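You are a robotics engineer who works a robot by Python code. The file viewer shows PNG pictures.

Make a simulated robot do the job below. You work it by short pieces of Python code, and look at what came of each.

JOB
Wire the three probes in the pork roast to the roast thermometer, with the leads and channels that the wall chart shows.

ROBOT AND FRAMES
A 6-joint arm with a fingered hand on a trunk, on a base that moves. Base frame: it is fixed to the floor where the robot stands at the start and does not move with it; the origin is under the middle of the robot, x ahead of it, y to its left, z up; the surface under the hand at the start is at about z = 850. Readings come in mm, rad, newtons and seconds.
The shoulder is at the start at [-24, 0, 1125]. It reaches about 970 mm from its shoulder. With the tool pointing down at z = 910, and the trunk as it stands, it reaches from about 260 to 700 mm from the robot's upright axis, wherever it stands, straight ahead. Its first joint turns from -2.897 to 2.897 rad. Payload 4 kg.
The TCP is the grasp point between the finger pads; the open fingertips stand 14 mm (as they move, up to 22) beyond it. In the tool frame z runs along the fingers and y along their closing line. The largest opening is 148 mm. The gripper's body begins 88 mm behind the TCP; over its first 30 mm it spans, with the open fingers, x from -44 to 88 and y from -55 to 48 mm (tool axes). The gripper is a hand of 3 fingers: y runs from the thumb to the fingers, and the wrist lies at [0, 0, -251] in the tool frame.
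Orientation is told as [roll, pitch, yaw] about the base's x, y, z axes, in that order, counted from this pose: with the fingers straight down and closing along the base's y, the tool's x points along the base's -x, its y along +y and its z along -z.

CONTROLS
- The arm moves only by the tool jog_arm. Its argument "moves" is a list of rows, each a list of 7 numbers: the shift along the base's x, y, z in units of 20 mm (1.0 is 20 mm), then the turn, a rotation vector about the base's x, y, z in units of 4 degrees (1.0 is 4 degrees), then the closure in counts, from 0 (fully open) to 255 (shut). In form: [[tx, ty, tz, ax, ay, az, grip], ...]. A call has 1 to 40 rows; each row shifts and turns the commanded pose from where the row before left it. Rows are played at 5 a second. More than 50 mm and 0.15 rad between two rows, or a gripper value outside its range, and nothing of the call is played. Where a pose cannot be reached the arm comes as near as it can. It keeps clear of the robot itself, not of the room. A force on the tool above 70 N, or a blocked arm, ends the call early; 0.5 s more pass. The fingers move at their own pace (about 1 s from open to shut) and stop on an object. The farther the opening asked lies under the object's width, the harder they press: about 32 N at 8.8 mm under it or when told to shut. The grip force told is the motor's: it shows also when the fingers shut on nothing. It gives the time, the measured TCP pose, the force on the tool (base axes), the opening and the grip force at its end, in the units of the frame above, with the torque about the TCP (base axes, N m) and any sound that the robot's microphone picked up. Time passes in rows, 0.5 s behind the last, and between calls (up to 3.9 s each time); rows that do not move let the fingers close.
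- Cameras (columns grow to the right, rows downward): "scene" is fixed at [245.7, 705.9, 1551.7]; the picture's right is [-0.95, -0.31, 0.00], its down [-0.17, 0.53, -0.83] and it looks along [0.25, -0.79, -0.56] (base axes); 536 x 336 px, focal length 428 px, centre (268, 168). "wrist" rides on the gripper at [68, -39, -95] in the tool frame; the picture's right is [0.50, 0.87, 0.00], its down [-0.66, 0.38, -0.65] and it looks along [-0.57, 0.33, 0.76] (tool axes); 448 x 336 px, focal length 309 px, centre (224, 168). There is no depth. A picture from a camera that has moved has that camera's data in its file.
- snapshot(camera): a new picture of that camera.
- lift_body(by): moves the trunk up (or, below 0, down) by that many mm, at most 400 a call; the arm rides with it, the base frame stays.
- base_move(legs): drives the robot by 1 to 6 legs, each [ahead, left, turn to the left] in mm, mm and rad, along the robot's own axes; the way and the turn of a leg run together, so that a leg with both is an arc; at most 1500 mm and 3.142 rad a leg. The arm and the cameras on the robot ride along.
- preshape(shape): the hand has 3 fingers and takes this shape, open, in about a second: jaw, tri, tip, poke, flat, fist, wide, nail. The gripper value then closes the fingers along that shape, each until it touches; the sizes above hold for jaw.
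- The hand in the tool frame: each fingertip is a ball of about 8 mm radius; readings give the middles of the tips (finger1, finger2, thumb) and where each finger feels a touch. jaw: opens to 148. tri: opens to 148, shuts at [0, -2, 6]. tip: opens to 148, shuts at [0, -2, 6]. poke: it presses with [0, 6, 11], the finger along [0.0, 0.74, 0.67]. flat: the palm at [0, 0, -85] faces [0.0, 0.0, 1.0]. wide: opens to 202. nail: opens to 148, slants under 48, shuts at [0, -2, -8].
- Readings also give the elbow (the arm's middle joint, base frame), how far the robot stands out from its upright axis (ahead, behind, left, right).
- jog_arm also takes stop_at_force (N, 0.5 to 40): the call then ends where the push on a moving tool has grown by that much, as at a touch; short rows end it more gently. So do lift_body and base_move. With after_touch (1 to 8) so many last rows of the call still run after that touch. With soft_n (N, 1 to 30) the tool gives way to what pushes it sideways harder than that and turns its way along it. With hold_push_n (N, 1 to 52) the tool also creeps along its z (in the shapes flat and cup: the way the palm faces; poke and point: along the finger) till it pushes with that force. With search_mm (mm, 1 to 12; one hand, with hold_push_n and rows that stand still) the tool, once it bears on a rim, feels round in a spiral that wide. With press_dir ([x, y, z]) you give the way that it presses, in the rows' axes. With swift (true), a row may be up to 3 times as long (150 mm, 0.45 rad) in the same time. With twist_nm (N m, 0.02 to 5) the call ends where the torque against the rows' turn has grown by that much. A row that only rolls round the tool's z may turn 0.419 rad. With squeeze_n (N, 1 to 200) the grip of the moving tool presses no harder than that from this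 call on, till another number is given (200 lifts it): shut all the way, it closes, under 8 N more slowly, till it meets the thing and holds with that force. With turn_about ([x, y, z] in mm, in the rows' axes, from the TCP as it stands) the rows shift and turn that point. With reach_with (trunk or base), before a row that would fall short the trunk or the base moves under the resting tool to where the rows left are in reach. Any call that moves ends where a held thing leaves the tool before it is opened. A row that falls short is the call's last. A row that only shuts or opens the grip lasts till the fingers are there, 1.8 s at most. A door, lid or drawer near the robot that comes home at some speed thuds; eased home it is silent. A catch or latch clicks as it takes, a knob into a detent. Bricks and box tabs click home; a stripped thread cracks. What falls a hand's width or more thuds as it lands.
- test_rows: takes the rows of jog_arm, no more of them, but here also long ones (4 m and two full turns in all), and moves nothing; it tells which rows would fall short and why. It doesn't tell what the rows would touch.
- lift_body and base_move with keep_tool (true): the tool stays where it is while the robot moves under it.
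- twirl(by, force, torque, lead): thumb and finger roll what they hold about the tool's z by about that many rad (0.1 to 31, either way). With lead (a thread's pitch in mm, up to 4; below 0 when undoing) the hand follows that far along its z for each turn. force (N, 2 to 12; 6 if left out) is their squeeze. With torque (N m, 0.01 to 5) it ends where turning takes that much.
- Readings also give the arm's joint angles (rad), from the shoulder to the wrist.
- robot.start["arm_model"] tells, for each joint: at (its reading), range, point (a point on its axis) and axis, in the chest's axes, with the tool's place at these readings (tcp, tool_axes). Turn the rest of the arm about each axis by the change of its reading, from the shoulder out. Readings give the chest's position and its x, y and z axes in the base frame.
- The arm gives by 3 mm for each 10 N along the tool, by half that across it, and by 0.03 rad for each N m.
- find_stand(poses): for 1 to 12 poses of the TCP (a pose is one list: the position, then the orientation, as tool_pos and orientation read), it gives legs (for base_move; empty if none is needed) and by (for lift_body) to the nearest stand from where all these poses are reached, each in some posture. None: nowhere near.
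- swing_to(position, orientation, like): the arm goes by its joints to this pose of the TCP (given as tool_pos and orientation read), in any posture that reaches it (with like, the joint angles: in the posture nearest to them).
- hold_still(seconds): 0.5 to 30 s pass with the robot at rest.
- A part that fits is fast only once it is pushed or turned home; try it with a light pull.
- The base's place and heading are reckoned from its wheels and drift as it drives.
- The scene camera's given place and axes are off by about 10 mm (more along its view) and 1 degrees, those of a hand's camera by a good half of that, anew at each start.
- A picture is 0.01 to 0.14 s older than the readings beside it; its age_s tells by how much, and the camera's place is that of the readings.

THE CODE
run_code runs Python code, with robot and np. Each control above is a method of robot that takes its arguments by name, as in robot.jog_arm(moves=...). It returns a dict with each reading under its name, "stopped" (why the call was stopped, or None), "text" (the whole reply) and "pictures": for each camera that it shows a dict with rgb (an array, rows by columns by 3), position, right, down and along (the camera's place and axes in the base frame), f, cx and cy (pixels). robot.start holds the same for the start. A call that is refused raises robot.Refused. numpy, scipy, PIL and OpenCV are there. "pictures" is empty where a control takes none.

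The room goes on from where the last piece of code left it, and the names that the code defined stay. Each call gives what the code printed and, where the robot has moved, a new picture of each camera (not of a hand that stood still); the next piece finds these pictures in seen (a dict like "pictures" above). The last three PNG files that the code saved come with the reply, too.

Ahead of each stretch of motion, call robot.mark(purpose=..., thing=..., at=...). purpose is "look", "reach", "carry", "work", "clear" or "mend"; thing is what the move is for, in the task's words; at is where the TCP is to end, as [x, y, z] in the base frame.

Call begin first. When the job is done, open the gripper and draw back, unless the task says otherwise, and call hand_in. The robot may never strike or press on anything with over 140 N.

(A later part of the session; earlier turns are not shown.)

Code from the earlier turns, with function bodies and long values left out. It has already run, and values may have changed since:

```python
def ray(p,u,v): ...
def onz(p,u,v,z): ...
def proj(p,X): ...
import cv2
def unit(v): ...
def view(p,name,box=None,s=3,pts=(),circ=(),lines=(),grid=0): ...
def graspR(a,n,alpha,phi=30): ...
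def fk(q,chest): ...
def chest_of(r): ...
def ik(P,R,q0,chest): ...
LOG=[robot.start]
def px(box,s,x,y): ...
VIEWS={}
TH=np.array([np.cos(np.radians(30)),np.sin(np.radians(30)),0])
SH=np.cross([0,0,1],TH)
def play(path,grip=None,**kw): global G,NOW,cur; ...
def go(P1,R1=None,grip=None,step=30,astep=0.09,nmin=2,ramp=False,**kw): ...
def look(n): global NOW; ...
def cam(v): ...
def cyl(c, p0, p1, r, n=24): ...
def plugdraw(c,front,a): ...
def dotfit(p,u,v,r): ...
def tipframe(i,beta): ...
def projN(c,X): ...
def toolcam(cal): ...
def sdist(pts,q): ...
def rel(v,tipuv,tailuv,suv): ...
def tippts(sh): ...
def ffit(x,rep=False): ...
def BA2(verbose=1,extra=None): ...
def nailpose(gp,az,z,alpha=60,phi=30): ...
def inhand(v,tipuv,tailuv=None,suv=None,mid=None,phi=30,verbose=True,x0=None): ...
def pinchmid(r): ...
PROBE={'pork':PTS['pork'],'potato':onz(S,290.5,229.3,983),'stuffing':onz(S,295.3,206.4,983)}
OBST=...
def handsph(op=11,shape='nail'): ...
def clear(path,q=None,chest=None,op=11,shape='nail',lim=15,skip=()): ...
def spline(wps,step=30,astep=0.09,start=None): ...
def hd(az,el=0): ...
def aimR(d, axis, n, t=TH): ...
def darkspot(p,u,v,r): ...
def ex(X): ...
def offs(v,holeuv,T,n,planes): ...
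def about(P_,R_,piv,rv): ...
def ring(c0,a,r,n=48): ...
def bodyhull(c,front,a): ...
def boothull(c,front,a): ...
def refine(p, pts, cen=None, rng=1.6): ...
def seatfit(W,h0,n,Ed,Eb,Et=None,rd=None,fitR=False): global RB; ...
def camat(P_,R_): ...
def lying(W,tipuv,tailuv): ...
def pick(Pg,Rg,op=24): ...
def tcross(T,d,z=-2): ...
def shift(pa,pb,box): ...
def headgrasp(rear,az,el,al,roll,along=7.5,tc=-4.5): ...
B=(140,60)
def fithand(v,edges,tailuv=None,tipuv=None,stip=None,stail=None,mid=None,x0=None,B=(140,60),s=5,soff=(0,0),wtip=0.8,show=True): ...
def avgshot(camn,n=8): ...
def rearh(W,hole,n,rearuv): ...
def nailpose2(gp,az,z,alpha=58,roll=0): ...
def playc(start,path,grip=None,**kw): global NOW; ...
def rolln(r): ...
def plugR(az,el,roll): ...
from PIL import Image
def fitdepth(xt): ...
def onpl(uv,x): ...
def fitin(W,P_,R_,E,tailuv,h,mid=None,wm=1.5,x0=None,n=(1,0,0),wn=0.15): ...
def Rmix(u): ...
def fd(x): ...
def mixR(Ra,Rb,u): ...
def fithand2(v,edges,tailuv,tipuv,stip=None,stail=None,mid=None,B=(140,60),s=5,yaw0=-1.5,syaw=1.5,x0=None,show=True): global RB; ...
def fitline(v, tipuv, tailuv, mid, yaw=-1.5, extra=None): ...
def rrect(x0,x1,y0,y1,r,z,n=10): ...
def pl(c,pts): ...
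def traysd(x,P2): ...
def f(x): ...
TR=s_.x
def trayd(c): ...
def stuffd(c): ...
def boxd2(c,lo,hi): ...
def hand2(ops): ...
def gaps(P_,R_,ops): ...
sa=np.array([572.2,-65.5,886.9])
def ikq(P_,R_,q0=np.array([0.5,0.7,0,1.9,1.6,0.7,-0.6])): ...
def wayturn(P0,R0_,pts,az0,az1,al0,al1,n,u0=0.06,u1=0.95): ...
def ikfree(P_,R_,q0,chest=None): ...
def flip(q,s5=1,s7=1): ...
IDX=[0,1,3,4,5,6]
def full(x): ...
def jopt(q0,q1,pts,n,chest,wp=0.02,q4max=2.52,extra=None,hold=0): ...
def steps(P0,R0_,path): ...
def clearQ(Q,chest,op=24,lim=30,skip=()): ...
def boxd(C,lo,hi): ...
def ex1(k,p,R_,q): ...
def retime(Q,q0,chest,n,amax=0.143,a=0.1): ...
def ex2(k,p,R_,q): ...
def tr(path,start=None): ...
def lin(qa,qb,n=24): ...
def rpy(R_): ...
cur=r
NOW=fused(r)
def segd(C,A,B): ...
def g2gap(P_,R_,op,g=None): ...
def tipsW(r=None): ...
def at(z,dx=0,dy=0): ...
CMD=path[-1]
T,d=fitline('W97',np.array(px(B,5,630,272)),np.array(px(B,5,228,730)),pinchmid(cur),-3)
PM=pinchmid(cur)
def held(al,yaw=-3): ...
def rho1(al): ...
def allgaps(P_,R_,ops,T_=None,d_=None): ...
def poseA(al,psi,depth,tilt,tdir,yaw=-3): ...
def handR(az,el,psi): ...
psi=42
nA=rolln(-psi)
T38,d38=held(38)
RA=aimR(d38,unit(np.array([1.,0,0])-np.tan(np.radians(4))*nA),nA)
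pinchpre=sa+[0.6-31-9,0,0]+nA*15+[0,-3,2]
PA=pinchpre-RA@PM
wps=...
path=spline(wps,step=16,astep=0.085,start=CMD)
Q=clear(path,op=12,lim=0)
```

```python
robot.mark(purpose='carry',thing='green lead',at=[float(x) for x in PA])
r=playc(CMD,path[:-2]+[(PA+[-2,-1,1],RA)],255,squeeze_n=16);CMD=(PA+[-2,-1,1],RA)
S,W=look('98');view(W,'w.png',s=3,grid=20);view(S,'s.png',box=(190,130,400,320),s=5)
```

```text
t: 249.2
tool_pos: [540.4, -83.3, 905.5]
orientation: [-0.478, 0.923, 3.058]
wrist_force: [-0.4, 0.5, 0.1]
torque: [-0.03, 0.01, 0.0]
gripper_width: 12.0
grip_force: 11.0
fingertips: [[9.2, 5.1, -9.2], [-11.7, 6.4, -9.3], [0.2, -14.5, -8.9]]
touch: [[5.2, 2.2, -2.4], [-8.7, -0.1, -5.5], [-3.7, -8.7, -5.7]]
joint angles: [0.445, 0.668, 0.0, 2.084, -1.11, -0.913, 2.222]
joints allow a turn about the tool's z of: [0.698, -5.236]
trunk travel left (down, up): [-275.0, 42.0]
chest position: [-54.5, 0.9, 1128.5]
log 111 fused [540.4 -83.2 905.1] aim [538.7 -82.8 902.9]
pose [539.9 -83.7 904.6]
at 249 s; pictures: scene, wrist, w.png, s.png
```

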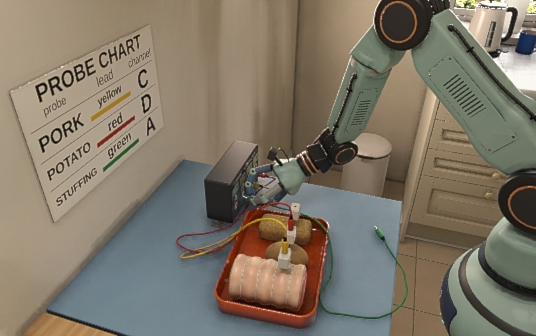

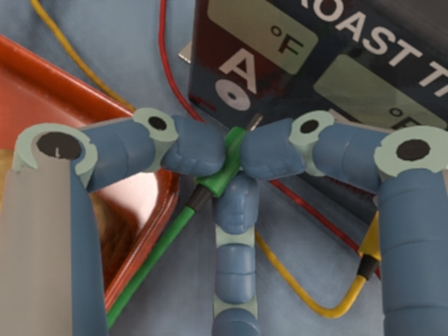

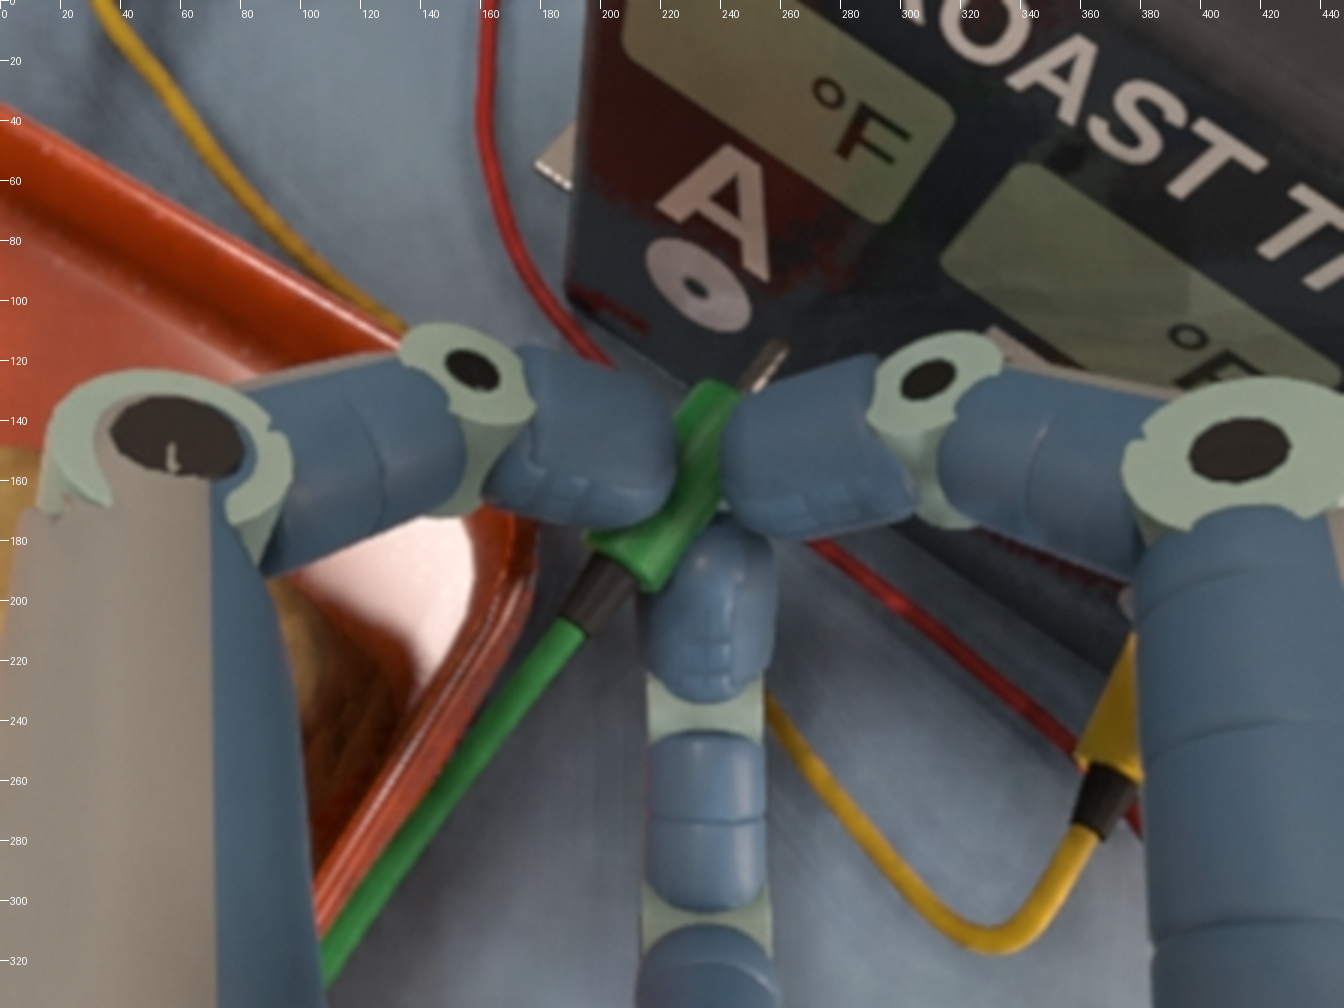

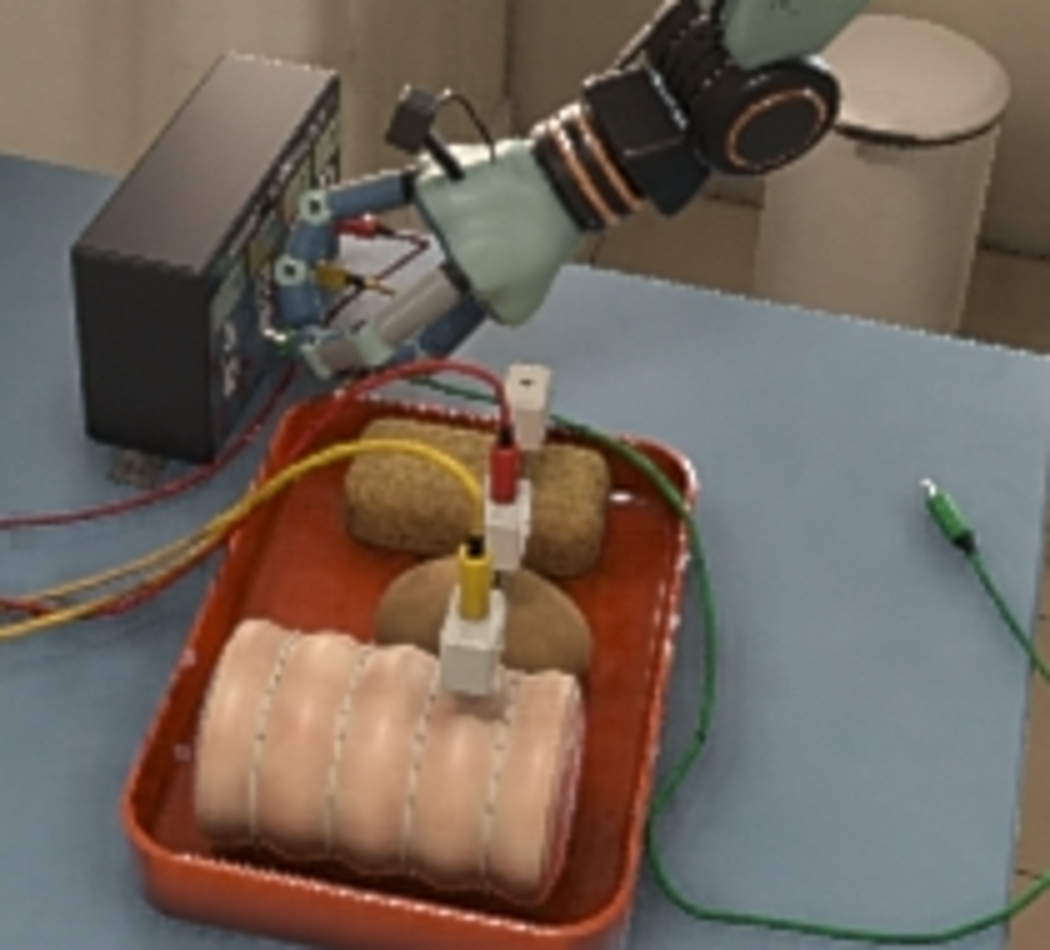

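```python
view(W,'w.png',box=(140,60,340,260),s=5,grid=10)
hu=darkspot(W,696/3,287/3,7);print(hu,onpl(hu,573).round(1),onpl(hu,572.2).round(1),sa)
# tray outline overlay
th=np.linspace(0,2*np.pi,2000);c_,s_=np.cos(TR[2]),np.sin(TR[2])
def trayoutline(TR,off=0,z=None):
    hx,hy,rr=TR[3]-TR[5],TR[4]-TR[5],TR[5]+off;pts=[]
    for cx,cy,a0 in ((hx,hy,0),(-hx,hy,90),(-hx,-hy,180),(hx,-hy,270)):
        for a in np.radians(np.linspace(a0,a0+90,12)): pts.append([cx+rr*np.cos(a),cy+rr*np.sin(a)])
    pts=np.array(pts+[pts[0]]);c_,s_=np.cos(TR[2]),np.sin(TR[2]);p=pts@np.array([[c_,s_],[-s_,c_]])+TR[:2]
    out=[]
    for a,b in zip(p,p[1:]):
        for u in np.linspace(0,1,max(1,int(np.linalg.norm(b-a)/10)),endpoint=False): out.append(np.r_[a+(b-a)*u,z or TR[6]])
    return np.array(out)
O=trayoutline(TR);O=O[(O[:,0]>440)&(O[:,1]<40)];O=O[np.argsort(np.arctan2(O[:,1]-20,O[:,0]-440)%(2*np.pi)+np.where(np.arctan2(O[:,1]-20,O[:,0]-440)>=0,2*np.pi,0))]
view(W,'w2.png',box=(0,20,260,336),s=4,lines=[[tuple(proj(W,x)) for x in O]],pts=[proj(W,sa)])
```

```text
(np.float64(231.8898717644265), np.float64(95.97007836618378)) [573.  -63.8 884.5] [572.2 -64.1 885.9] [572.2 -65.5 886.9]
at 249 s; pictures: w.png, w2.png
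```

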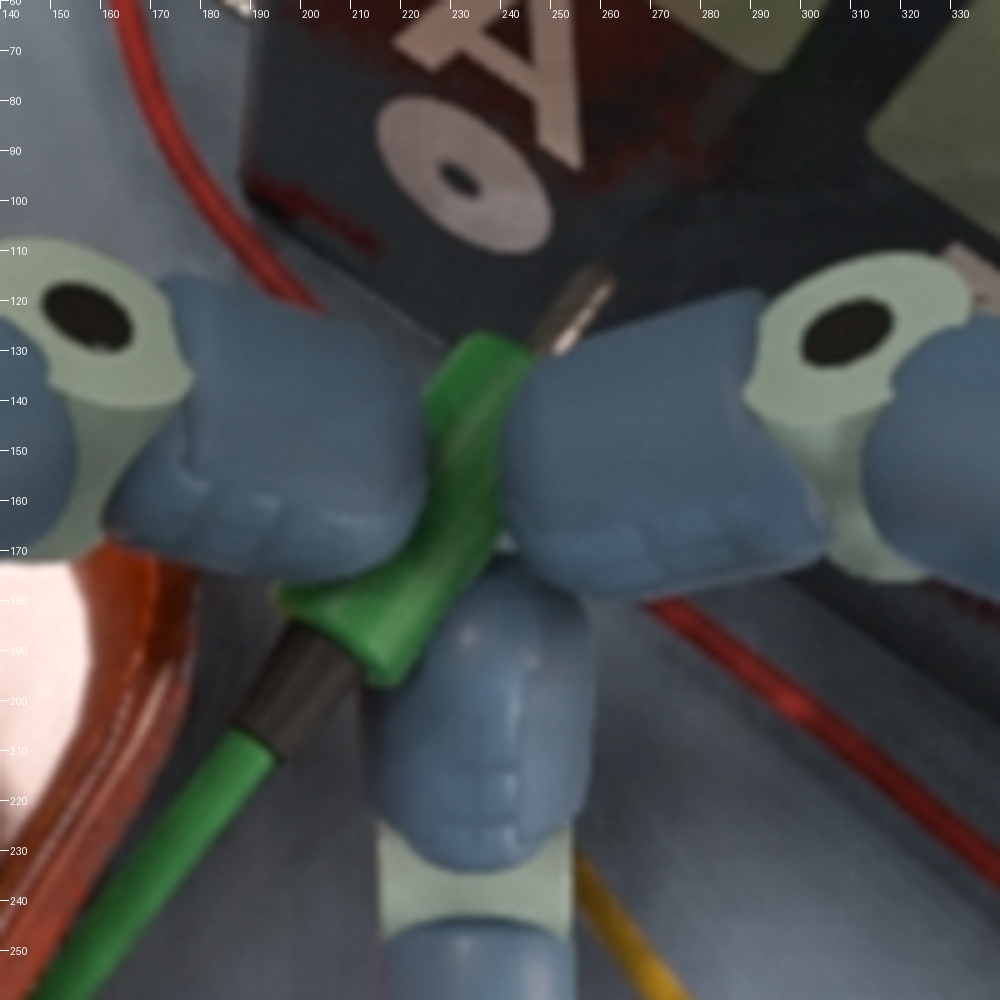

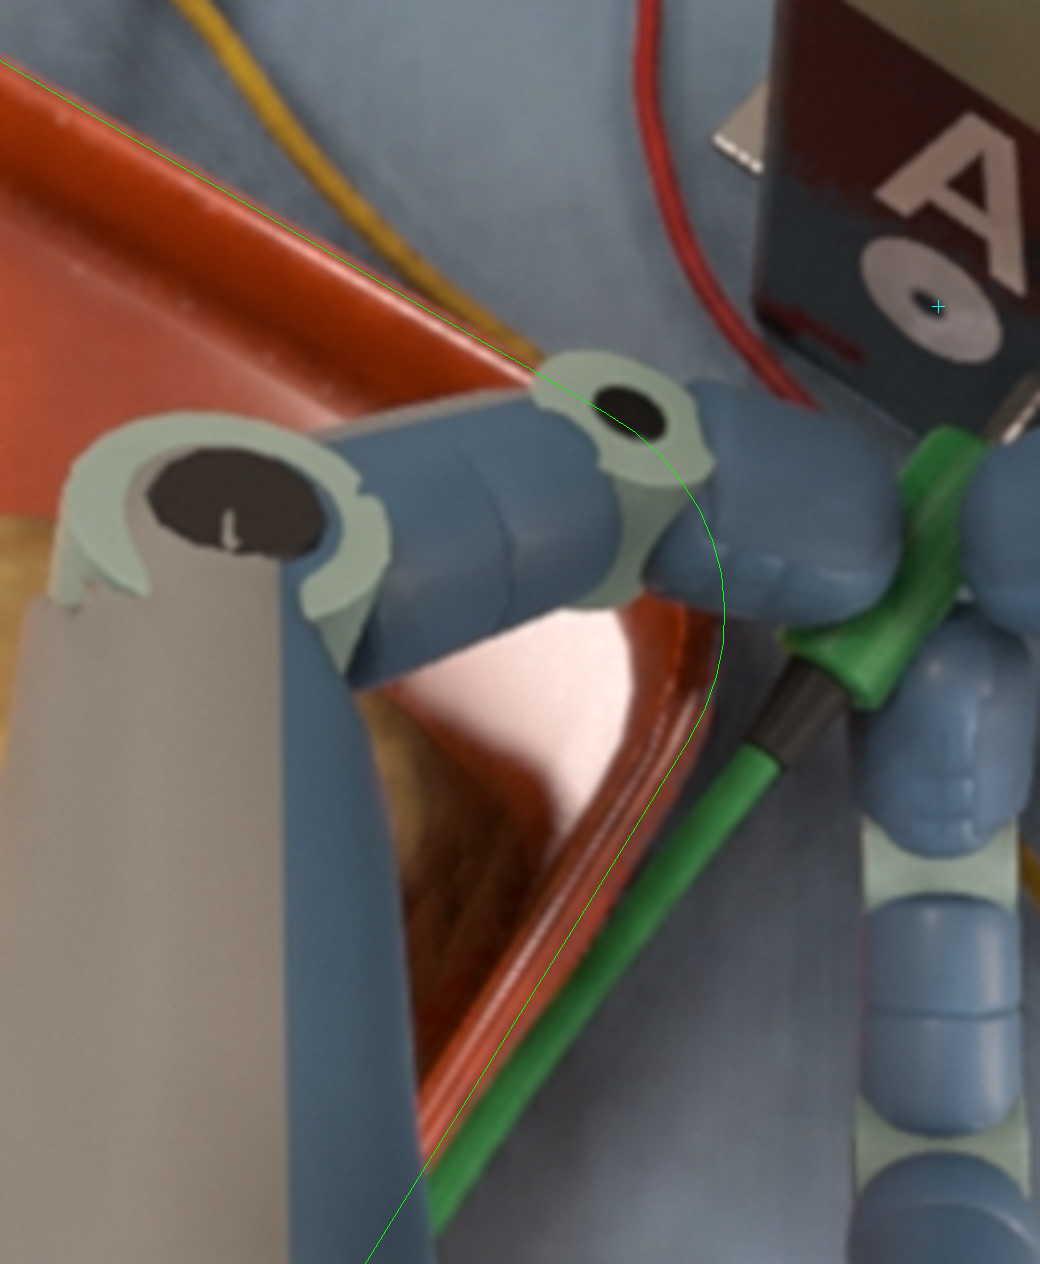

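```python
view(S,'s.png',box=(230,170,290,215),s=16,grid=5)
mids=[pinchmid(cur)]
for yw in (-3,0,3,6):
    T,d=fitline('W98',np.array(px(B,5,603,270)),np.array(px(B,5,255,745)),0.5*(pinchmid(cur)+PM),yw)
    print('   scene tip',np.round(proj(S,NOW[0]+NOW[1]@T),1),'front',np.round(proj(S,NOW[0]+NOW[1]@(T-13.5*d)),1))
print('scene socket',proj(S,sa))
```

```text
tip [13.   5.2 18.3] alpha 42.7 yaw -3.0 len 51.3 pinch-tip 31.5 res [-0.1 -0.  -0.1 -0.1 -0.  -0.7  0.3  0. ]
   scene tip [241.6 197.2] front [246.7 198.4]
tip [11.7  6.4 21.1] alpha 38.8 yaw 0.0 len 53.3 pinch-tip 33.2 res [-0.1 -0.  -0.1 -0.1 -0.  -0.7  0.3  0. ]
   scene tip [241. 198.] front [246.1 198.8]
tip [10.2  7.7 24.2] alpha 34.8 yaw 3.0 len 55.9 pinch-tip 35.4 res [-0.1 -0.  -0.1 -0.1 -0.  -0.7  0.3  0. ]
   scene tip [240.3 198.9] front [245.3 199.3]
tip [ 8.6  9.2 27.8] alpha 30.8 yaw 6.0 len 59.4 pinch-tip 38.2 res [-0.1 -0.  -0.1 -0.1 -0.  -0.7  0.3  0. ]
   scene tip [239.6 199.9] front [244.5 199.9]
scene socket [235.855 205.586]
at 249 s; pictures: s.png
```

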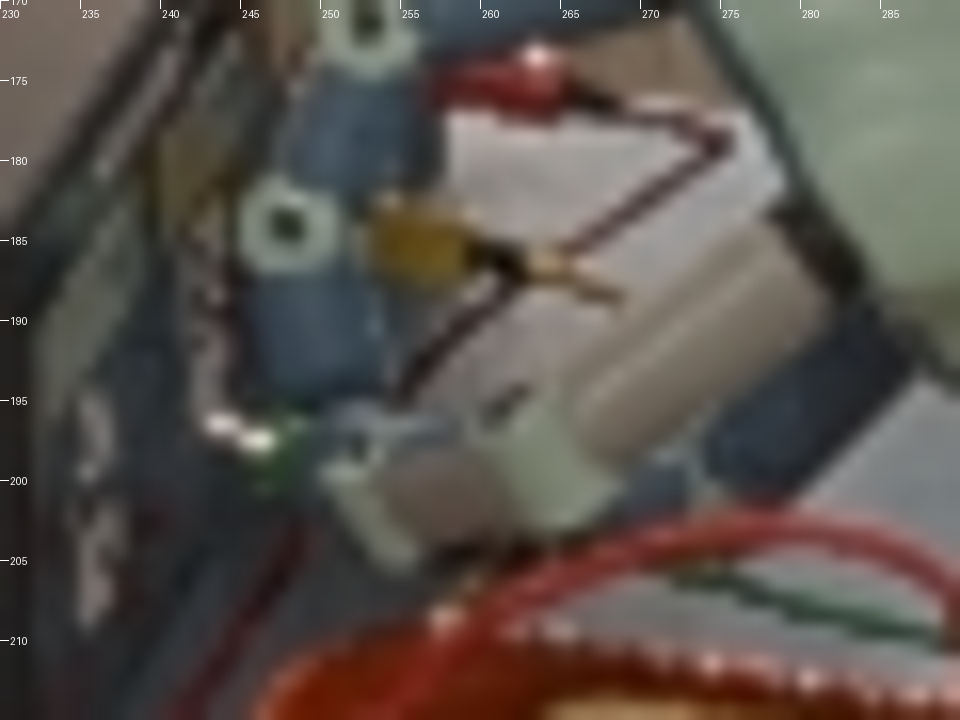

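```python
PM=0.5*(pinchmid(cur)+PM)
T,d=fitline('W98',np.array(px(B,5,603,270)),np.array(px(B,5,255,745)),PM,-2.7)
hA=onpl(hu,571.8);print(hA.round(1))
def poseT(T_,d_,tip,tilt,tdir,psi):
    ax=unit(np.array([1.,0,0])-np.tan(np.radians(tilt))*rolln(tdir));R_=aimR(d_,ax,rolln(-psi));return tip-R_@T_,R_
sh=hA-sa;sh[0]=0
for tilt,td in ((5,-10),(7,-10),(7,-40),(7,-60),(8,-25),(8,0),(8,15),(9,-10)):
  for so in (3,0):
    P_,R_=poseT(T,d,sa+[-so-0.4,0,0],tilt,td,42);print(tilt,td,so,'el',np.degrees(np.arccos(R_[0,2])).round(1),allgaps(P_,R_,(10.5,13.4,14.5),T,d))
```

```text
tip [12.9  5.3 18.6] alpha 42.3 yaw -2.7 len 51.4 pinch-tip 31.7 res [-0.1 -0.  -0.1 -0.1 -0.  -0.7  0.3  0. ]
[571.8 -64.2 886.6]
5 -10 3 el 46.9 {'tray': (2.3, 'f2k0'), 'face': (5.1, 'f0k1'), 'boot': (-4.1, '')}
5 -10 0 el 46.9 {'tray': (3.4, 'f2k0'), 'face': (2.1, 'f0k1'), 'boot': (-2.4, '')}
7 -10 3 el 48.7 {'tray': (3.5, 'f2k0'), 'face': (4.0, 'f0k1'), 'boot': (-2.7, '')}
7 -10 0 el 48.7 {'tray': (4.6, 'f2k0'), 'face': (1.0, 'f0k1'), 'boot': (-1.4, '')}
7 -40 3 el 49.4 {'tray': (2.7, 'f2k0'), 'face': (3.4, 'f0k1'), 'boot': (-2.4, '')}
7 -40 0 el 49.4 {'tray': (3.9, 'f2k0'), 'face': (0.4, 'f0k1'), 'boot': (-0.6, '')}
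7 -60 3 el 48.9 {'tray': (1.7, 'f2k0'), 'face': (3.6, 'f0k1'), 'boot': (-2.1, '')}
7 -60 0 el 48.9 {'tray': (2.9, 'f2k0'), 'face': (0.6, 'f0k1'), 'boot': (-1.3, '')}
8 -25 3 el 50.2 {'tray': (3.8, 'f2k0'), 'face': (3.0, 'f0k1'), 'boot': (-1.9, '')}
8 -25 0 el 50.2 {'tray': (4.9, 'f2k0'), 'face': (-0.0, 'f0k1'), 'boot': (-0.4, '')}
8 0 3 el 49.0 {'tray': (3.7, 'f1k0.25'), 'face': (4.0, 'f0k1'), 'boot': (-2.0, '')}
8 0 0 el 49.0 {'tray': (5.2, 'f2k0'), 'face': (1.0, 'f0k1'), 'boot': (-1.2, '')}
8 15 3 el 47.7 {'tray': (2.3, 'f1k0.25'), 'face': (5.0, 'f0k1'), 'boot': (-2.3, '')}
8 15 0 el 47.7 {'tray': (4.0, 'f1k0.5'), 'face': (2.0, 'f0k1'), 'boot': (-1.8, '')}
9 -10 3 el 50.5 {'tray': (4.7, 'f2k0'), 'face': (2.9, 'f0k1'), 'boot': (-1.2, '')}
9 -10 0 el 50.5 {'tray': (5.8, 'f2k0'), 'face': (-0.1, 'f0k1'), 'boot': (-0.2, '')}
at 249 s; pictures: none, as the robot has not moved
```

```python
P1,R1=poseT(T,d,hA+[-2.5,0,0]+rolln(-30)*6.0,2.5,-30,42)
print(P1.round(1),allgaps(P1-sh,R1,(10.5,13.4,14.5),T,d))
mid=(NOW[0]+P1)/2+[0,-1,1.5]
robot.mark(purpose='carry',thing='green lead',at=[float(x) for x in P1])
path=spline([(mid,mixR(NOW[1],R1,0.5)),(P1,R1)],step=4,astep=0.03)
r=play(path,255,squeeze_n=16,stop_at_force=6);CMD=path[-1]
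S,W=look('99');view(W,'w.png',box=(140,60,340,260),s=5,grid=10)
```

```text
[546.3 -69.7 894. ] {'tray': (6.1, 'f2k0'), 'face': (5.7, 'f0k1'), 'boot': (0.1, '')}
t: 250.9
tool_pos: [545.4, -72.1, 895.1]
orientation: [-0.466, 0.881, 3.09]
wrist_force: [0.5, -2.9, 4.1]
torque: [0.01, 0.01, 0.01]
gripper_width: 12.7
grip_force: 15.6
fingertips: [[9.8, 4.7, -9.0], [-10.6, 6.4, -9.5], [0.2, -14.5, -8.9]]
touch: [[5.0, 2.6, -1.3], [-8.8, 0.6, -6.7], [-3.0, -9.5, -6.1]]
joint angles: [0.412, 0.681, 0.0, 2.054, -1.138, -0.862, 2.271]
joints allow a turn about the tool's z of: [0.698, -5.236]
trunk travel left (down, up): [-275.0, 42.0]
chest position: [-54.8, 0.5, 1128.5]
log 112 fused [545.3 -71.7 894.3] aim [546.3 -69.7 894. ]
pose [545.2 -72.  894.3]
at 251 s; pictures: scene, wrist, w.png
```

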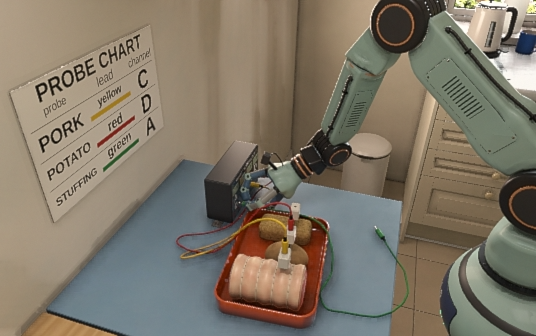

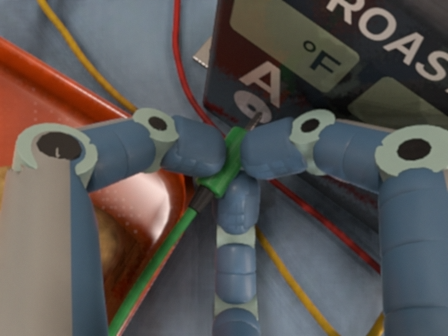

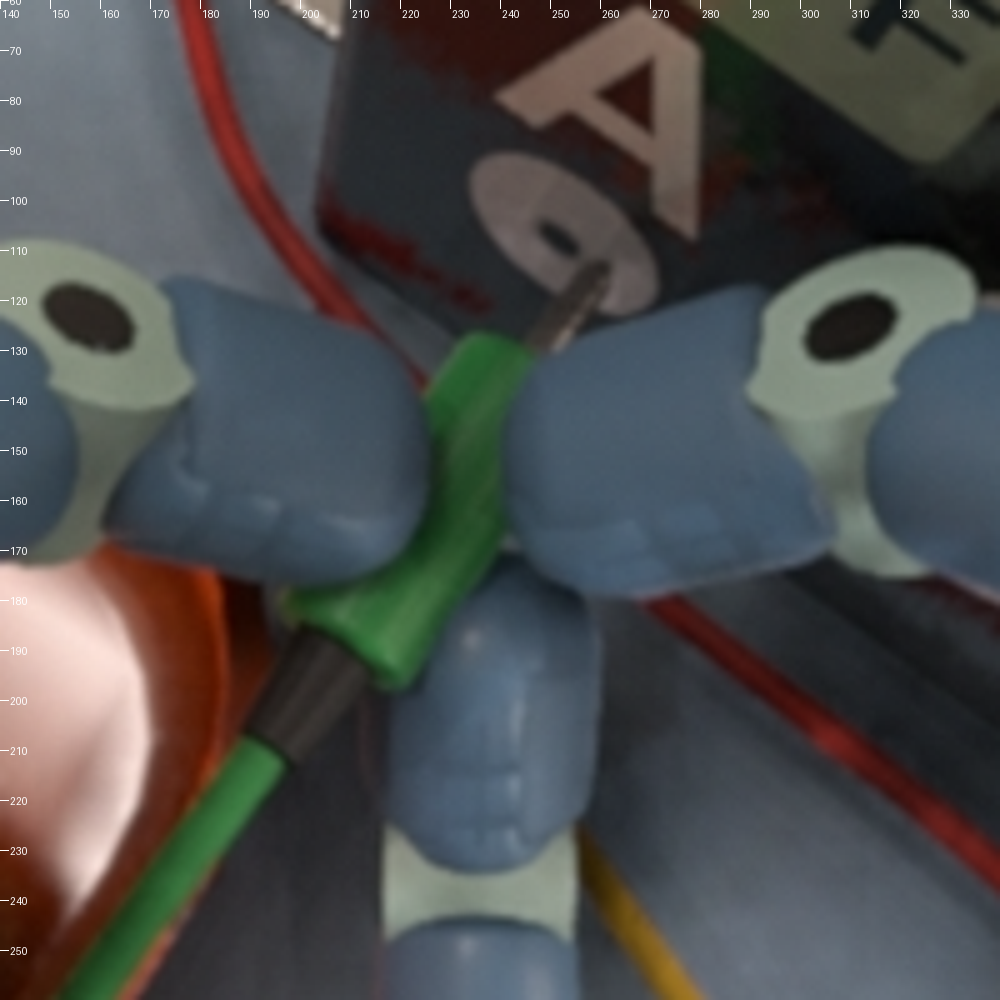

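```python
Fs=[];Ts=[]
for i in range(3):
    r=robot.hold_still(seconds=0.5);Fs.append(r['mean force']);Ts.append(r['torque']);print(r['mean force'],r['torque'],r['touch'],r['grip_force'])
cur=r;LOG.append(r)
S,W=look('100');view(W,'w.png',box=(140,60,340,260),s=5,grid=10)
print(tipsW())
print([(NOW[0]+NOW[1]@np.array(t)).round(1) for t in r['touch']])
T,d=fitline('W100',np.array(px(B,5,598,265)),np.array(px(B,5,268,752)),0.5*(PM+pinchmid(cur)),-2.7)
for s_ in (0,13.5,31.5,41.5,51.5): print(s_,(NOW[0]+NOW[1]@(T-s_*d)).round(1))
print(allgaps(NOW[0],NOW[1],(10.8,12.4,14.5),T,d))
```

```text
[-0.18, -2.84, 4.81] [-0.01, 0.06, 0.0] [[4.2, 2.1, -3.1], [-9.1, -0.4, -5.2], [-3.4, -9.4, -6.4]] 15.8
[0.56, -2.29, 5.13] [0.01, 0.03, 0.04] [[3.8, 2.2, -2.2], [-9.3, 0.1, -5.1], [-2.9, -8.8, -6.1]] 15.8
[0.19, -2.03, 4.82] [0.01, 0.02, 0.01] [[4.5, 1.9, -3.5], [-8.8, -0.6, -5.1], [-3.3, -9.7, -5.8]] 16.2
pose [545.5 -71.7 894.8]
[[545.3 -80.9 905.5]
 [533.5 -80.8 890.1]
 [534.9 -62.2 904.1]]
[array([546.4, -75. , 899.7]), array([536.1, -73. , 891.1]), array([536.3, -65.2, 898.3])]
tip [12.5  5.2 19.9] alpha 39.2 yaw -2.7 len 52.2 pinch-tip 32.7 res [-0.1 -0.1 -0.2 -0.2 -0.1 -1.3  0.5  0. ]
0 [569.1 -68.7 891.6]
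13.5 [555.6 -69.3 892.7]
31.5 [537.7 -70.2 894.1]
41.5 [527.8 -70.7 894.9]
51.5 [517.8 -71.2 895.7]
{'tray': (6.4, 'f2k0'), 'face': (6.5, 'f0k1'), 'boot': (1.6, '')}
at 252 s; pictures: scene, wrist, w.png
```

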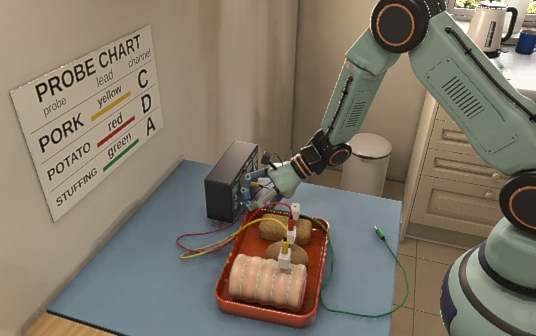

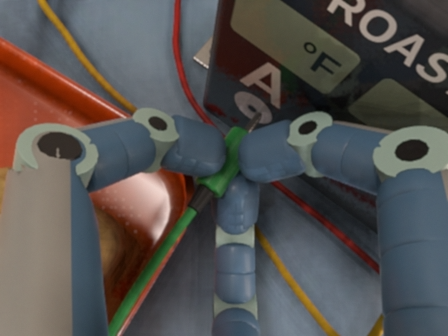

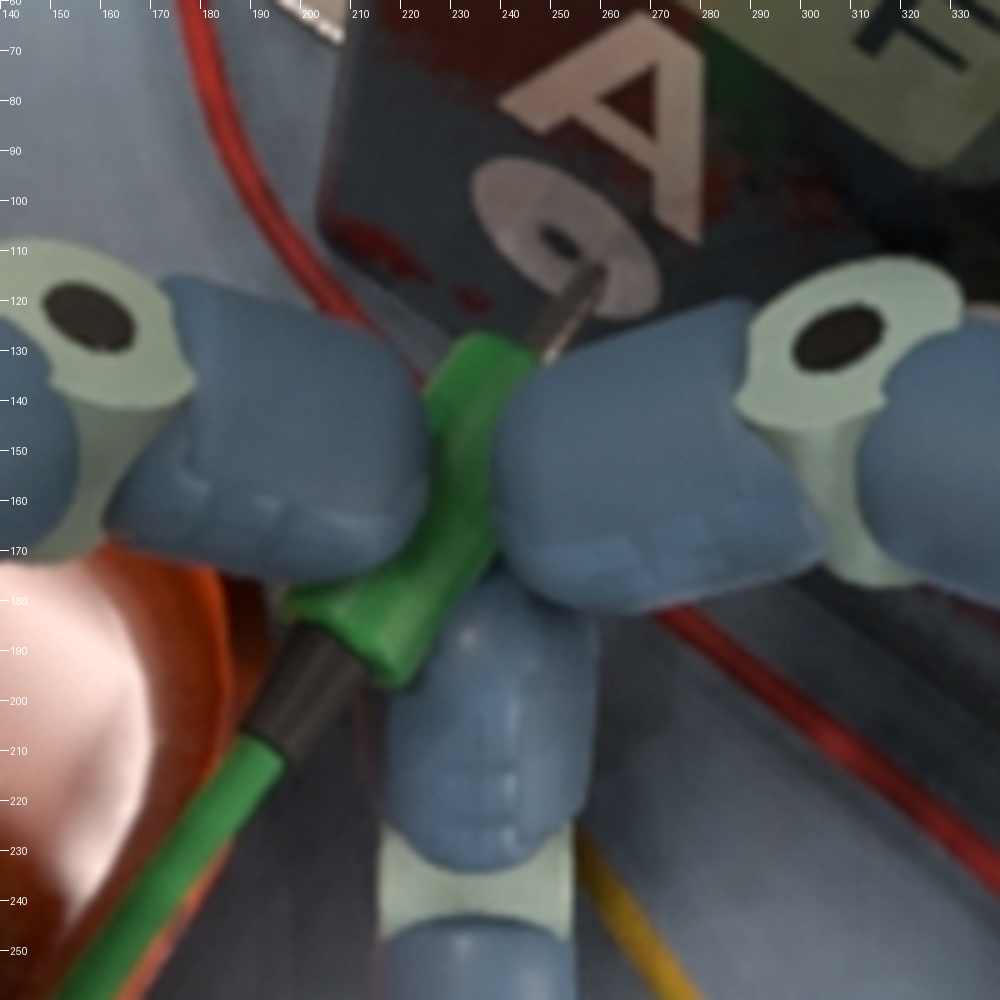

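```python
S0=robot.start['pictures']['scene']['rgb'].astype(float);S1=VIEWS['S91'][0]['rgb'].astype(float);S2=avgshot('scene',6)
def shift(A,Bm,box):
    a=cv2.cvtColor(A[box[1]:box[3],box[0]:box[2]].astype(np.float32),cv2.COLOR_RGB2GRAY);b=cv2.cvtColor(Bm[box[1]:box[3],box[0]:box[2]].astype(np.float32),cv2.COLOR_RGB2GRAY)
    w=np.eye(2,3,dtype=np.float32);cc,w=cv2.findTransformECC(a,b,w,cv2.MOTION_TRANSLATION,(3,200,1e-6),None,1);return w[:,2].round(3),round(cc,3)
for nm,box in (('tray near-left corner',(208,285,250,322)),('tray near-right corner',(285,300,322,330)),('pork',(228,268,275,305)),('thermo',(200,165,228,222)),('chart',(30,60,150,160))):
    print(nm,shift(S0,S1,box),shift(S1,S2,box))
im=np.hstack([S0[130:336,170:420],S2[130:336,170:420]]).astype(np.uint8)
Image.fromarray(im).resize((1500,618),Image.BICUBIC).save('c.png')
print(robot.start['text'])
```

```text
tray near-left corner (array([ 0.014, -0.006], dtype=float32), 0.999) (array([-0.019, -0.004], dtype=float32), 1.0)
tray near-right corner (array([-0.079, -0.046], dtype=float32), 0.989) (array([-0.039,  0.029], dtype=float32), 0.981)
pork (array([0.001, 0.013], dtype=float32), 0.999) (array([-0.004,  0.006], dtype=float32), 1.0)
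thermo (array([ 0.068, -0.025], dtype=float32), 0.994) (array([-0.002, -0.013], dtype=float32), 1.0)
chart (array([-0.001,  0.   ], dtype=float32), 1.0) (array([ 0., -0.], dtype=float32), 1.0)
t: 0.0
tool_pos: [304.3, 265.9, 1171.0]
orientation: [-0.001, -0.001, -0.001]
wrist_force: [0.0, -0.3, -0.1]
torque: [-0.03, 0.0, 0.05]
gripper_width: 148.1
grip_force: 0.1
shape: jaw
fingertips: [[70.8, 40.4, 6.2], [-70.8, 40.8, 5.8], [0.0, -82.2, 5.5]]
joint angles: [-0.747, 0.019, 0.0, 1.77, -0.094, 1.257, -0.798]
elbow: [58.7, 29.9, 1492.1]
trunk travel left (down, up): [-275.0, 42.0]
robot x, y, heading: [0.7, -4.6, 0.004]
stands out: [387.0, 278.0, 352.0, 260.0]
chest position: [-53.9, 0.4, 1129.9]
chest axes: [[0.9912, 0.0, -0.1322], [0.0, 1.0, 0.0], [0.1322, 0.0, 0.9912]]
at 252 s; pictures: c.png
```

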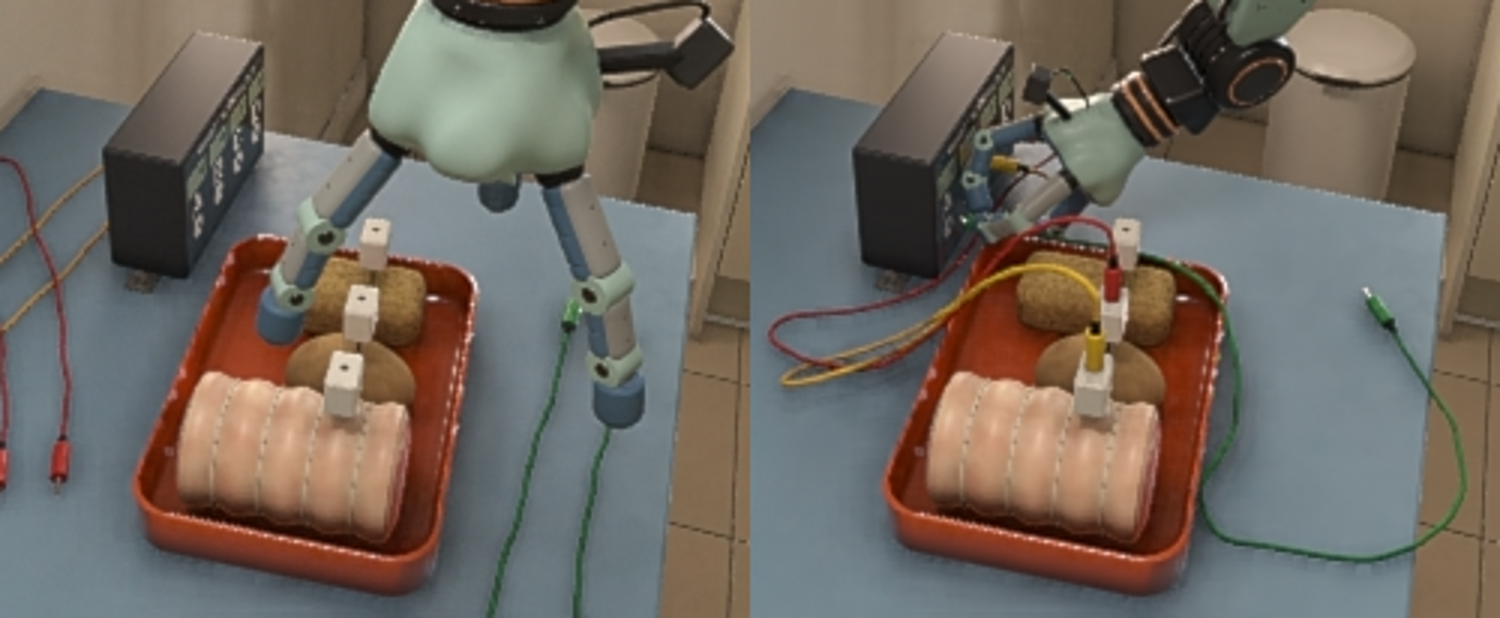

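```python
Tt=[]
for i in range(14):
    r=robot.hold_still(seconds=0.5);Fs.append(r['mean force']);Ts.append(r['torque']);Tt.append(r['touch'])
cur=r;LOG.append(r)
F=np.mean(Fs,0);M=np.mean(Ts,0);print(F.round(2),np.std(Fs,0).round(2),M.round(4),np.std(Ts,0).round(3))
rperp=np.cross(F,M*1000)/(F@F);print('line point',(NOW[0]+rperp).round(1),'at z=889',(NOW[0]+rperp+F*(889-NOW[0][2]-rperp[2])/F[2]).round(1))
print([ (NOW[0]+NOW[1]@t).round(1) for t in np.mean(np.array(Tt,float),0)])
S,W=look('101');view(W,'w.png',box=(140,60,340,260),s=5,grid=10)
W98=cam('W98')
for uv in [(100,0),(200,150),(300,255),(405,328),(770,705),(860,820),(950,930)]: print(onz(W98,uv[0]/3,uv[1]/3,851.5).round(1))
```

```text
[ 0.22 -2.04  5.  ] [0.22 0.28 0.26] [-0.009  0.038  0.024] [0.015 0.014 0.021]
line point [537.2 -73.5 894.4] at z=889 [537.  -71.3 889. ]
[array([546.5, -75. , 899. ]), array([535.9, -74.2, 891. ]), array([536.4, -66. , 898.4])]
pose [545.5 -71.7 894.8]
[567.4  75.8 851.5]
[553.2  37.4 851.5]
[547.4   7.5 851.5]
[547.6 -18.  851.5]
[ 528.6 -117.8  851.5]
[ 520.8 -142.9  851.5]
[ 514.1 -166.7  851.5]
at 260 s; pictures: scene, wrist, w.png
```

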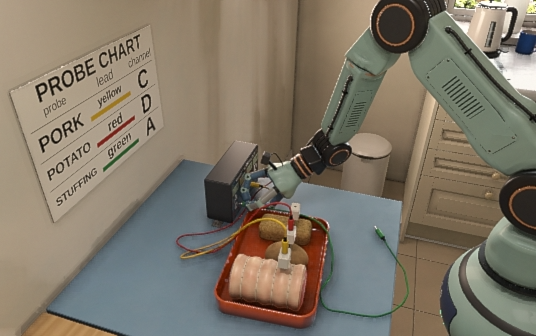

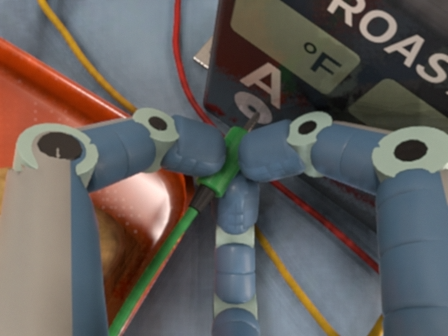

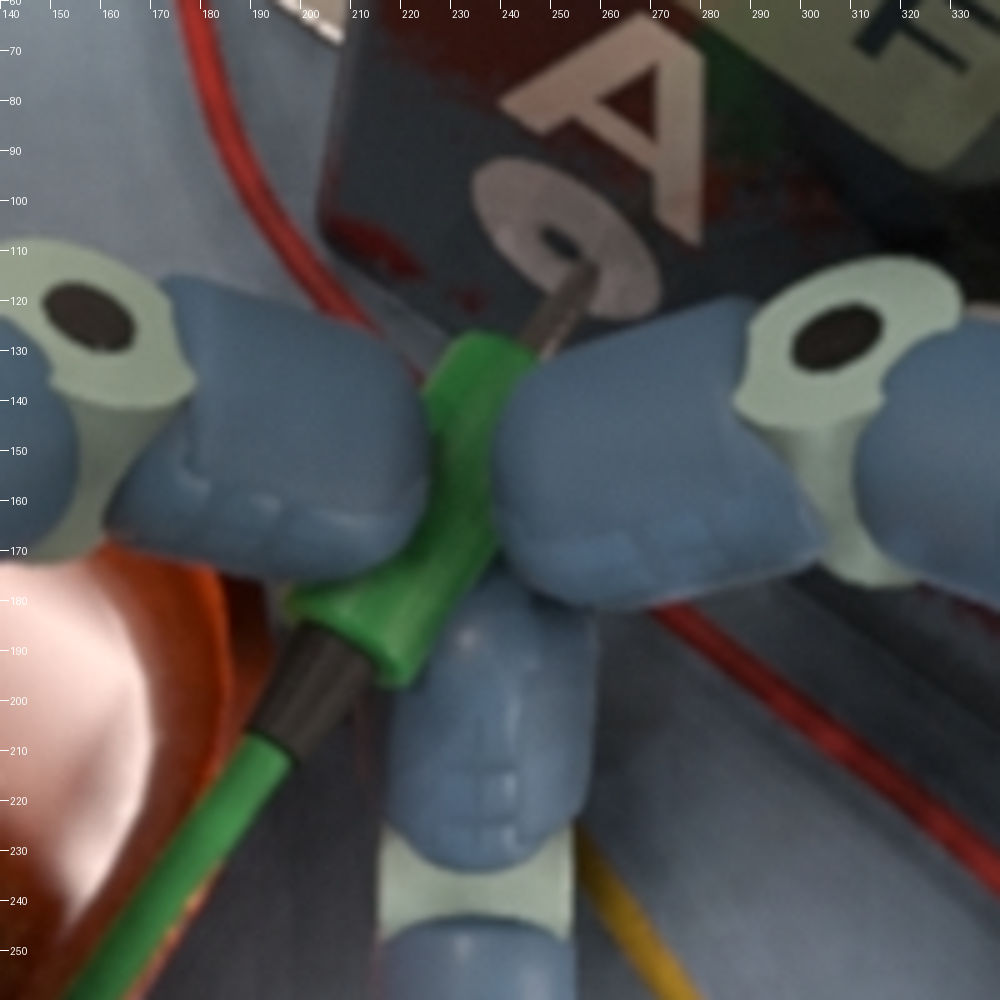

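```python
PM=pinchmid({'touch':np.mean(np.array(Tt,float),0)});print(PM.round(1))
for yw in (-3,-6): T,d=fitline('W101',np.array(px(B,5,588,263)),np.array(px(B,5,272,752)),PM,yw)
T,d=fitline('W101',np.array(px(B,5,588,263)),np.array(px(B,5,272,752)),PM,-4.5)
hp=PROBE['stuffing'];qn=np.array(cur['joint angles']);chest=chest_of(cur)
for azn in (270,300,320,340,0,20,40,60):
    out=[]
    for lean in (None,19):
        R_=aimR(d,[0,0,-1],hd(azn)) if lean is None else graspR([0,0,-1],hd(azn),19)
        P_=hp+[0,0,12]-R_@T if lean is None else hp+[0,0,40]
        for q0 in ([0,0.5,0,1.8,-2.6,-1.2,2.8],):
            q,e=ikfree(P_,R_,np.array(q0),chest);out.append((q[IDX].round(2).tolist(),round(e,1)))
    print(azn,out)
```

```text
[-6.  -4.2 -5.9]
tip [12.1  4.4 20. ] alpha 37.6 yaw -3.0 len 51.9 pinch-tip 32.8 res [-0.  -0.  -0.  -0.  -0.  -0.2  0.1  0. ]
tip [13.4  3.3 17.4] alpha 41.3 yaw -6.0 len 50.1 pinch-tip 31.2 res [-0.  -0.  -0.  -0.  -0.  -0.2  0.1  0. ]
tip [12.8  3.8 18.7] alpha 39.4 yaw -4.5 len 50.9 pinch-tip 32.0 res [-0.  -0.  -0.  -0.  -0.  -0.2  0.1  0. ]
270 [([0.41, 0.49, 1.8, -2.48, -1.24, 4.92], np.float64(0.0)), ([0.27, 0.3, 1.95, -2.69, -0.91, 5.18], np.float64(0.0))]
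300 [([0.3, 0.61, 1.55, -2.74, -1.47, 4.73], np.float64(0.0)), ([0.22, 0.37, 1.82, -2.83, -1.07, 4.83], np.float64(0.0))]
320 [([0.21, 0.67, 1.43, -2.91, -1.58, 4.56], np.float64(0.0)), ([0.18, 0.41, 1.75, -2.94, -1.15, 4.6], np.float64(0.0))]
340 [([0.11, 0.7, 1.38, -3.08, -1.63, 4.37], np.float64(0.0)), ([0.13, 0.43, 1.71, -3.05, -1.19, 4.36], np.float64(0.0))]
0 [([0.02, 0.69, 1.39, -3.25, -1.62, 4.17], np.float64(0.0)), ([0.07, 0.44, 1.7, -3.16, -1.2, 4.13], np.float64(0.0))]
20 [([-0.07, 0.65, 1.47, -3.42, -1.54, 3.98], np.float64(0.0)), ([0.01, 0.42, 1.72, -3.27, -1.18, 3.89], np.float64(0.0))]
40 [([-0.16, 0.58, 1.6, -3.59, -1.42, 3.82], np.float64(0.0)), ([-0.04, 0.39, 1.78, -3.37, -1.11, 3.66], np.float64(0.0))]
60 [([-0.23, 0.5, 1.77, -3.76, -1.25, 3.7], np.float64(0.0)), ([-0.08, 0.35, 1.86, -3.47, -1.02, 3.42], np.float64(0.0))]
at 260 s; pictures: none, as the robot has not moved
```

```python
S91=cam('S91');W90=cam('W90')
def polyray(c,uvs,s):
    uvs=np.array(uvs,float);k=np.r_[0,np.cumsum(np.linalg.norm(np.diff(uvs,axis=0),axis=1))];t=np.linspace(0,k[-1],s)
    return [ray(c,np.interp(x,k,uvs[:,0]),np.interp(x,k,uvs[:,1])) for x in t]
sc=[(170+x/5,130+y/5) for x,y in [(606,425),(600,390),(580,370),(550,365),(500,375),(450,395),(400,440),(360,490),(320,545)]]
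wr=[(x/2,y/2) for x,y in [(135,0),(110,30),(103,65),(115,98),(140,107),(200,114),(255,118),(285,145)]]
RW=polyray(W90,wr,120)
RED=[]
for uv in sc:
    o,dd=ray(S91,*uv);best=None
    for o2,d2 in RW:
        A=np.column_stack([dd,-d2]);t=np.linalg.lstsq(A,o2-o,rcond=None)[0];e=np.linalg.norm(o+dd*t[0]-o2-d2*t[1])
        if best is None or e<best[0]: best=(e,o+dd*t[0])
    print(np.round(best[0],1),best[1].round(0));RED.append(best[1])
for azn in (290,320,340):
    Rp=aimR(d,[0,0,-1],hd(azn));Pp=hp+[0,0,12]-Rp@T
    qp,e=ik(Pp,Rp,np.array([0.2,0.67,0,1.43,0.23,1.58,1.42]),chest)
    C=Pp+np.array([c for _,c,_ in handsph(12)])@Rp.T
    print(azn,Pp.round(0),qp[IDX].round(2),round(e,1),'k2s',[C[i].round(0).tolist() for i in (4,11,18)],'cam',C[-2].round(0))
```

```text
1.8 [ 391.  100. 1036.]
0.0 [ 398.   82. 1037.]
0.1 [ 410.   70. 1035.]
0.0 [ 428.   49. 1017.]
0.0 [ 450.   44. 1003.]
0.1 [472.  44. 987.]
0.2 [492.  49. 960.]
0.2 [508.  57. 934.]
0.2 [523.  68. 907.]
290 [415. -37. 984.] [0.34 0.57 1.63 0.48 1.4  1.66] 0.0 k2s [[441.0, -96.0, 985.0], [382.0, -59.0, 1036.0], [461.0, -25.0, 1029.0]] cam [ 523.  -94. 1031.]
320 [416. -36. 984.] [0.21 0.67 1.43 0.23 1.58 1.42] 0.0 k2s [[468.0, -75.0, 985.0], [399.0, -73.0, 1036.0], [450.0, -3.0, 1029.0]] cam [ 539.  -32. 1031.]
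340 [417. -36. 984.] [0.11 0.7  1.38 0.06 1.63 1.22] 0.0 k2s [[479.0, -54.0, 985.0], [413.0, -76.0, 1036.0], [437.0, 7.0, 1029.0]] cam [ 531.   10. 1031.]
at 260 s; pictures: none, as the robot has not moved
```

```python
azn=320;Rp=aimR(d,[0,0,-1],hd(azn))
OBST['plugPot']=(np.array([394.,38,959]),np.array([480.,61,1030]))
for Ps_ in ([525,-92,940],[505,-100,965],[490,-100,990]):
  for up,off in ((30,[5,-5,0]),(45,[15,-15,0])):
    Ps_=np.array(Ps_,float);qs,e=ik(Ps_,NOW[1],qn,chest)
    Pp=hp+[0,0,up]+off-Rp@T;qp,e=ik(Pp,Rp,np.array([0.2,0.67,0,1.43,0.23,1.58,1.42]),chest)
    L=lin(qs,qp);tips=np.array([fk(q,chest)[0]+fk(q,chest)[1]@T for q in L])
    print(Ps_,up,qs[IDX].round(2),[tuple(x) for x in tips[::4].round(0).astype(int).tolist()],end=' ');clearQ(L,chest,op=12,lim=35)
```

```text
[525. -92. 940.] 30 [ 0.48  0.56  2.11 -1.27 -0.87  2.37] [(548, -88, 938), (582, -184, 908), (572, -251, 892), (533, -267, 883), (486, -226, 886), (447, -140, 914), (420, -39, 979)] {'thermo': (-11.0, 'f0k1', 5), 'p_stuffing': (24.6, 'f2k0.5', 22), 'plugD': (-3.0, 'f2k1', 10), 'plugC': (7.8, 'f1k0.5', 3)}
[525. -92. 940.] 45 [ 0.48  0.56  2.11 -1.27 -0.87  2.37] [(548, -88, 938), (584, -189, 910), (576, -260, 896), (539, -277, 890), (493, -236, 895), (456, -150, 926), (430, -49, 994)] {'thermo': (-11.5, 'f0k1.5', 5), 'plugD': (-0.1, 'f1k1', 4), 'plugC': (10.1, 'f1k0.5', 3)}
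[ 505. -100.  965.] 30 [ 0.53  0.48  2.16 -1.33 -0.88  2.41] [(528, -96, 963), (567, -195, 933), (562, -264, 914), (526, -280, 901), (482, -237, 897), (445, -146, 919), (420, -39, 979)] {'thermo': (1.7, 'f0k1', 5), 'p_stuffing': (27.0, 'f2k0.5', 22), 'plugD': (20.0, 'f2k1', 10)}
[ 505. -100.  965.] 45 [ 0.53  0.48  2.16 -1.33 -0.88  2.41] [(528, -96, 963), (570, -200, 934), (566, -273, 919), (531, -291, 908), (488, -247, 907), (454, -156, 930), (430, -49, 994)] {'thermo': (-1.4, 'f0k1', 5), 'plugD': (27.6, 'f2k1', 8)}
[ 490. -100.  990.] 30 [ 0.55  0.4   2.2  -1.38 -0.88  2.46] [(513, -96, 988), (558, -198, 958), (556, -270, 938), (522, -288, 919), (479, -243, 909), (443, -150, 924), (420, -39, 979)] {'thermo': (18.1, 'f0k0.5', 6), 'p_stuffing': (29.2, 'f2k1', 22)}
[ 490. -100.  990.] 45 [ 0.55  0.4   2.2  -1.38 -0.88  2.46] [(513, -96, 988), (560, -204, 960), (560, -279, 943), (527, -299, 927), (486, -254, 919), (452, -160, 936), (430, -49, 994)] {'thermo': (18.9, 'f0k0.5', 5)}
at 260 s; pictures: none, as the robot has not moved
```

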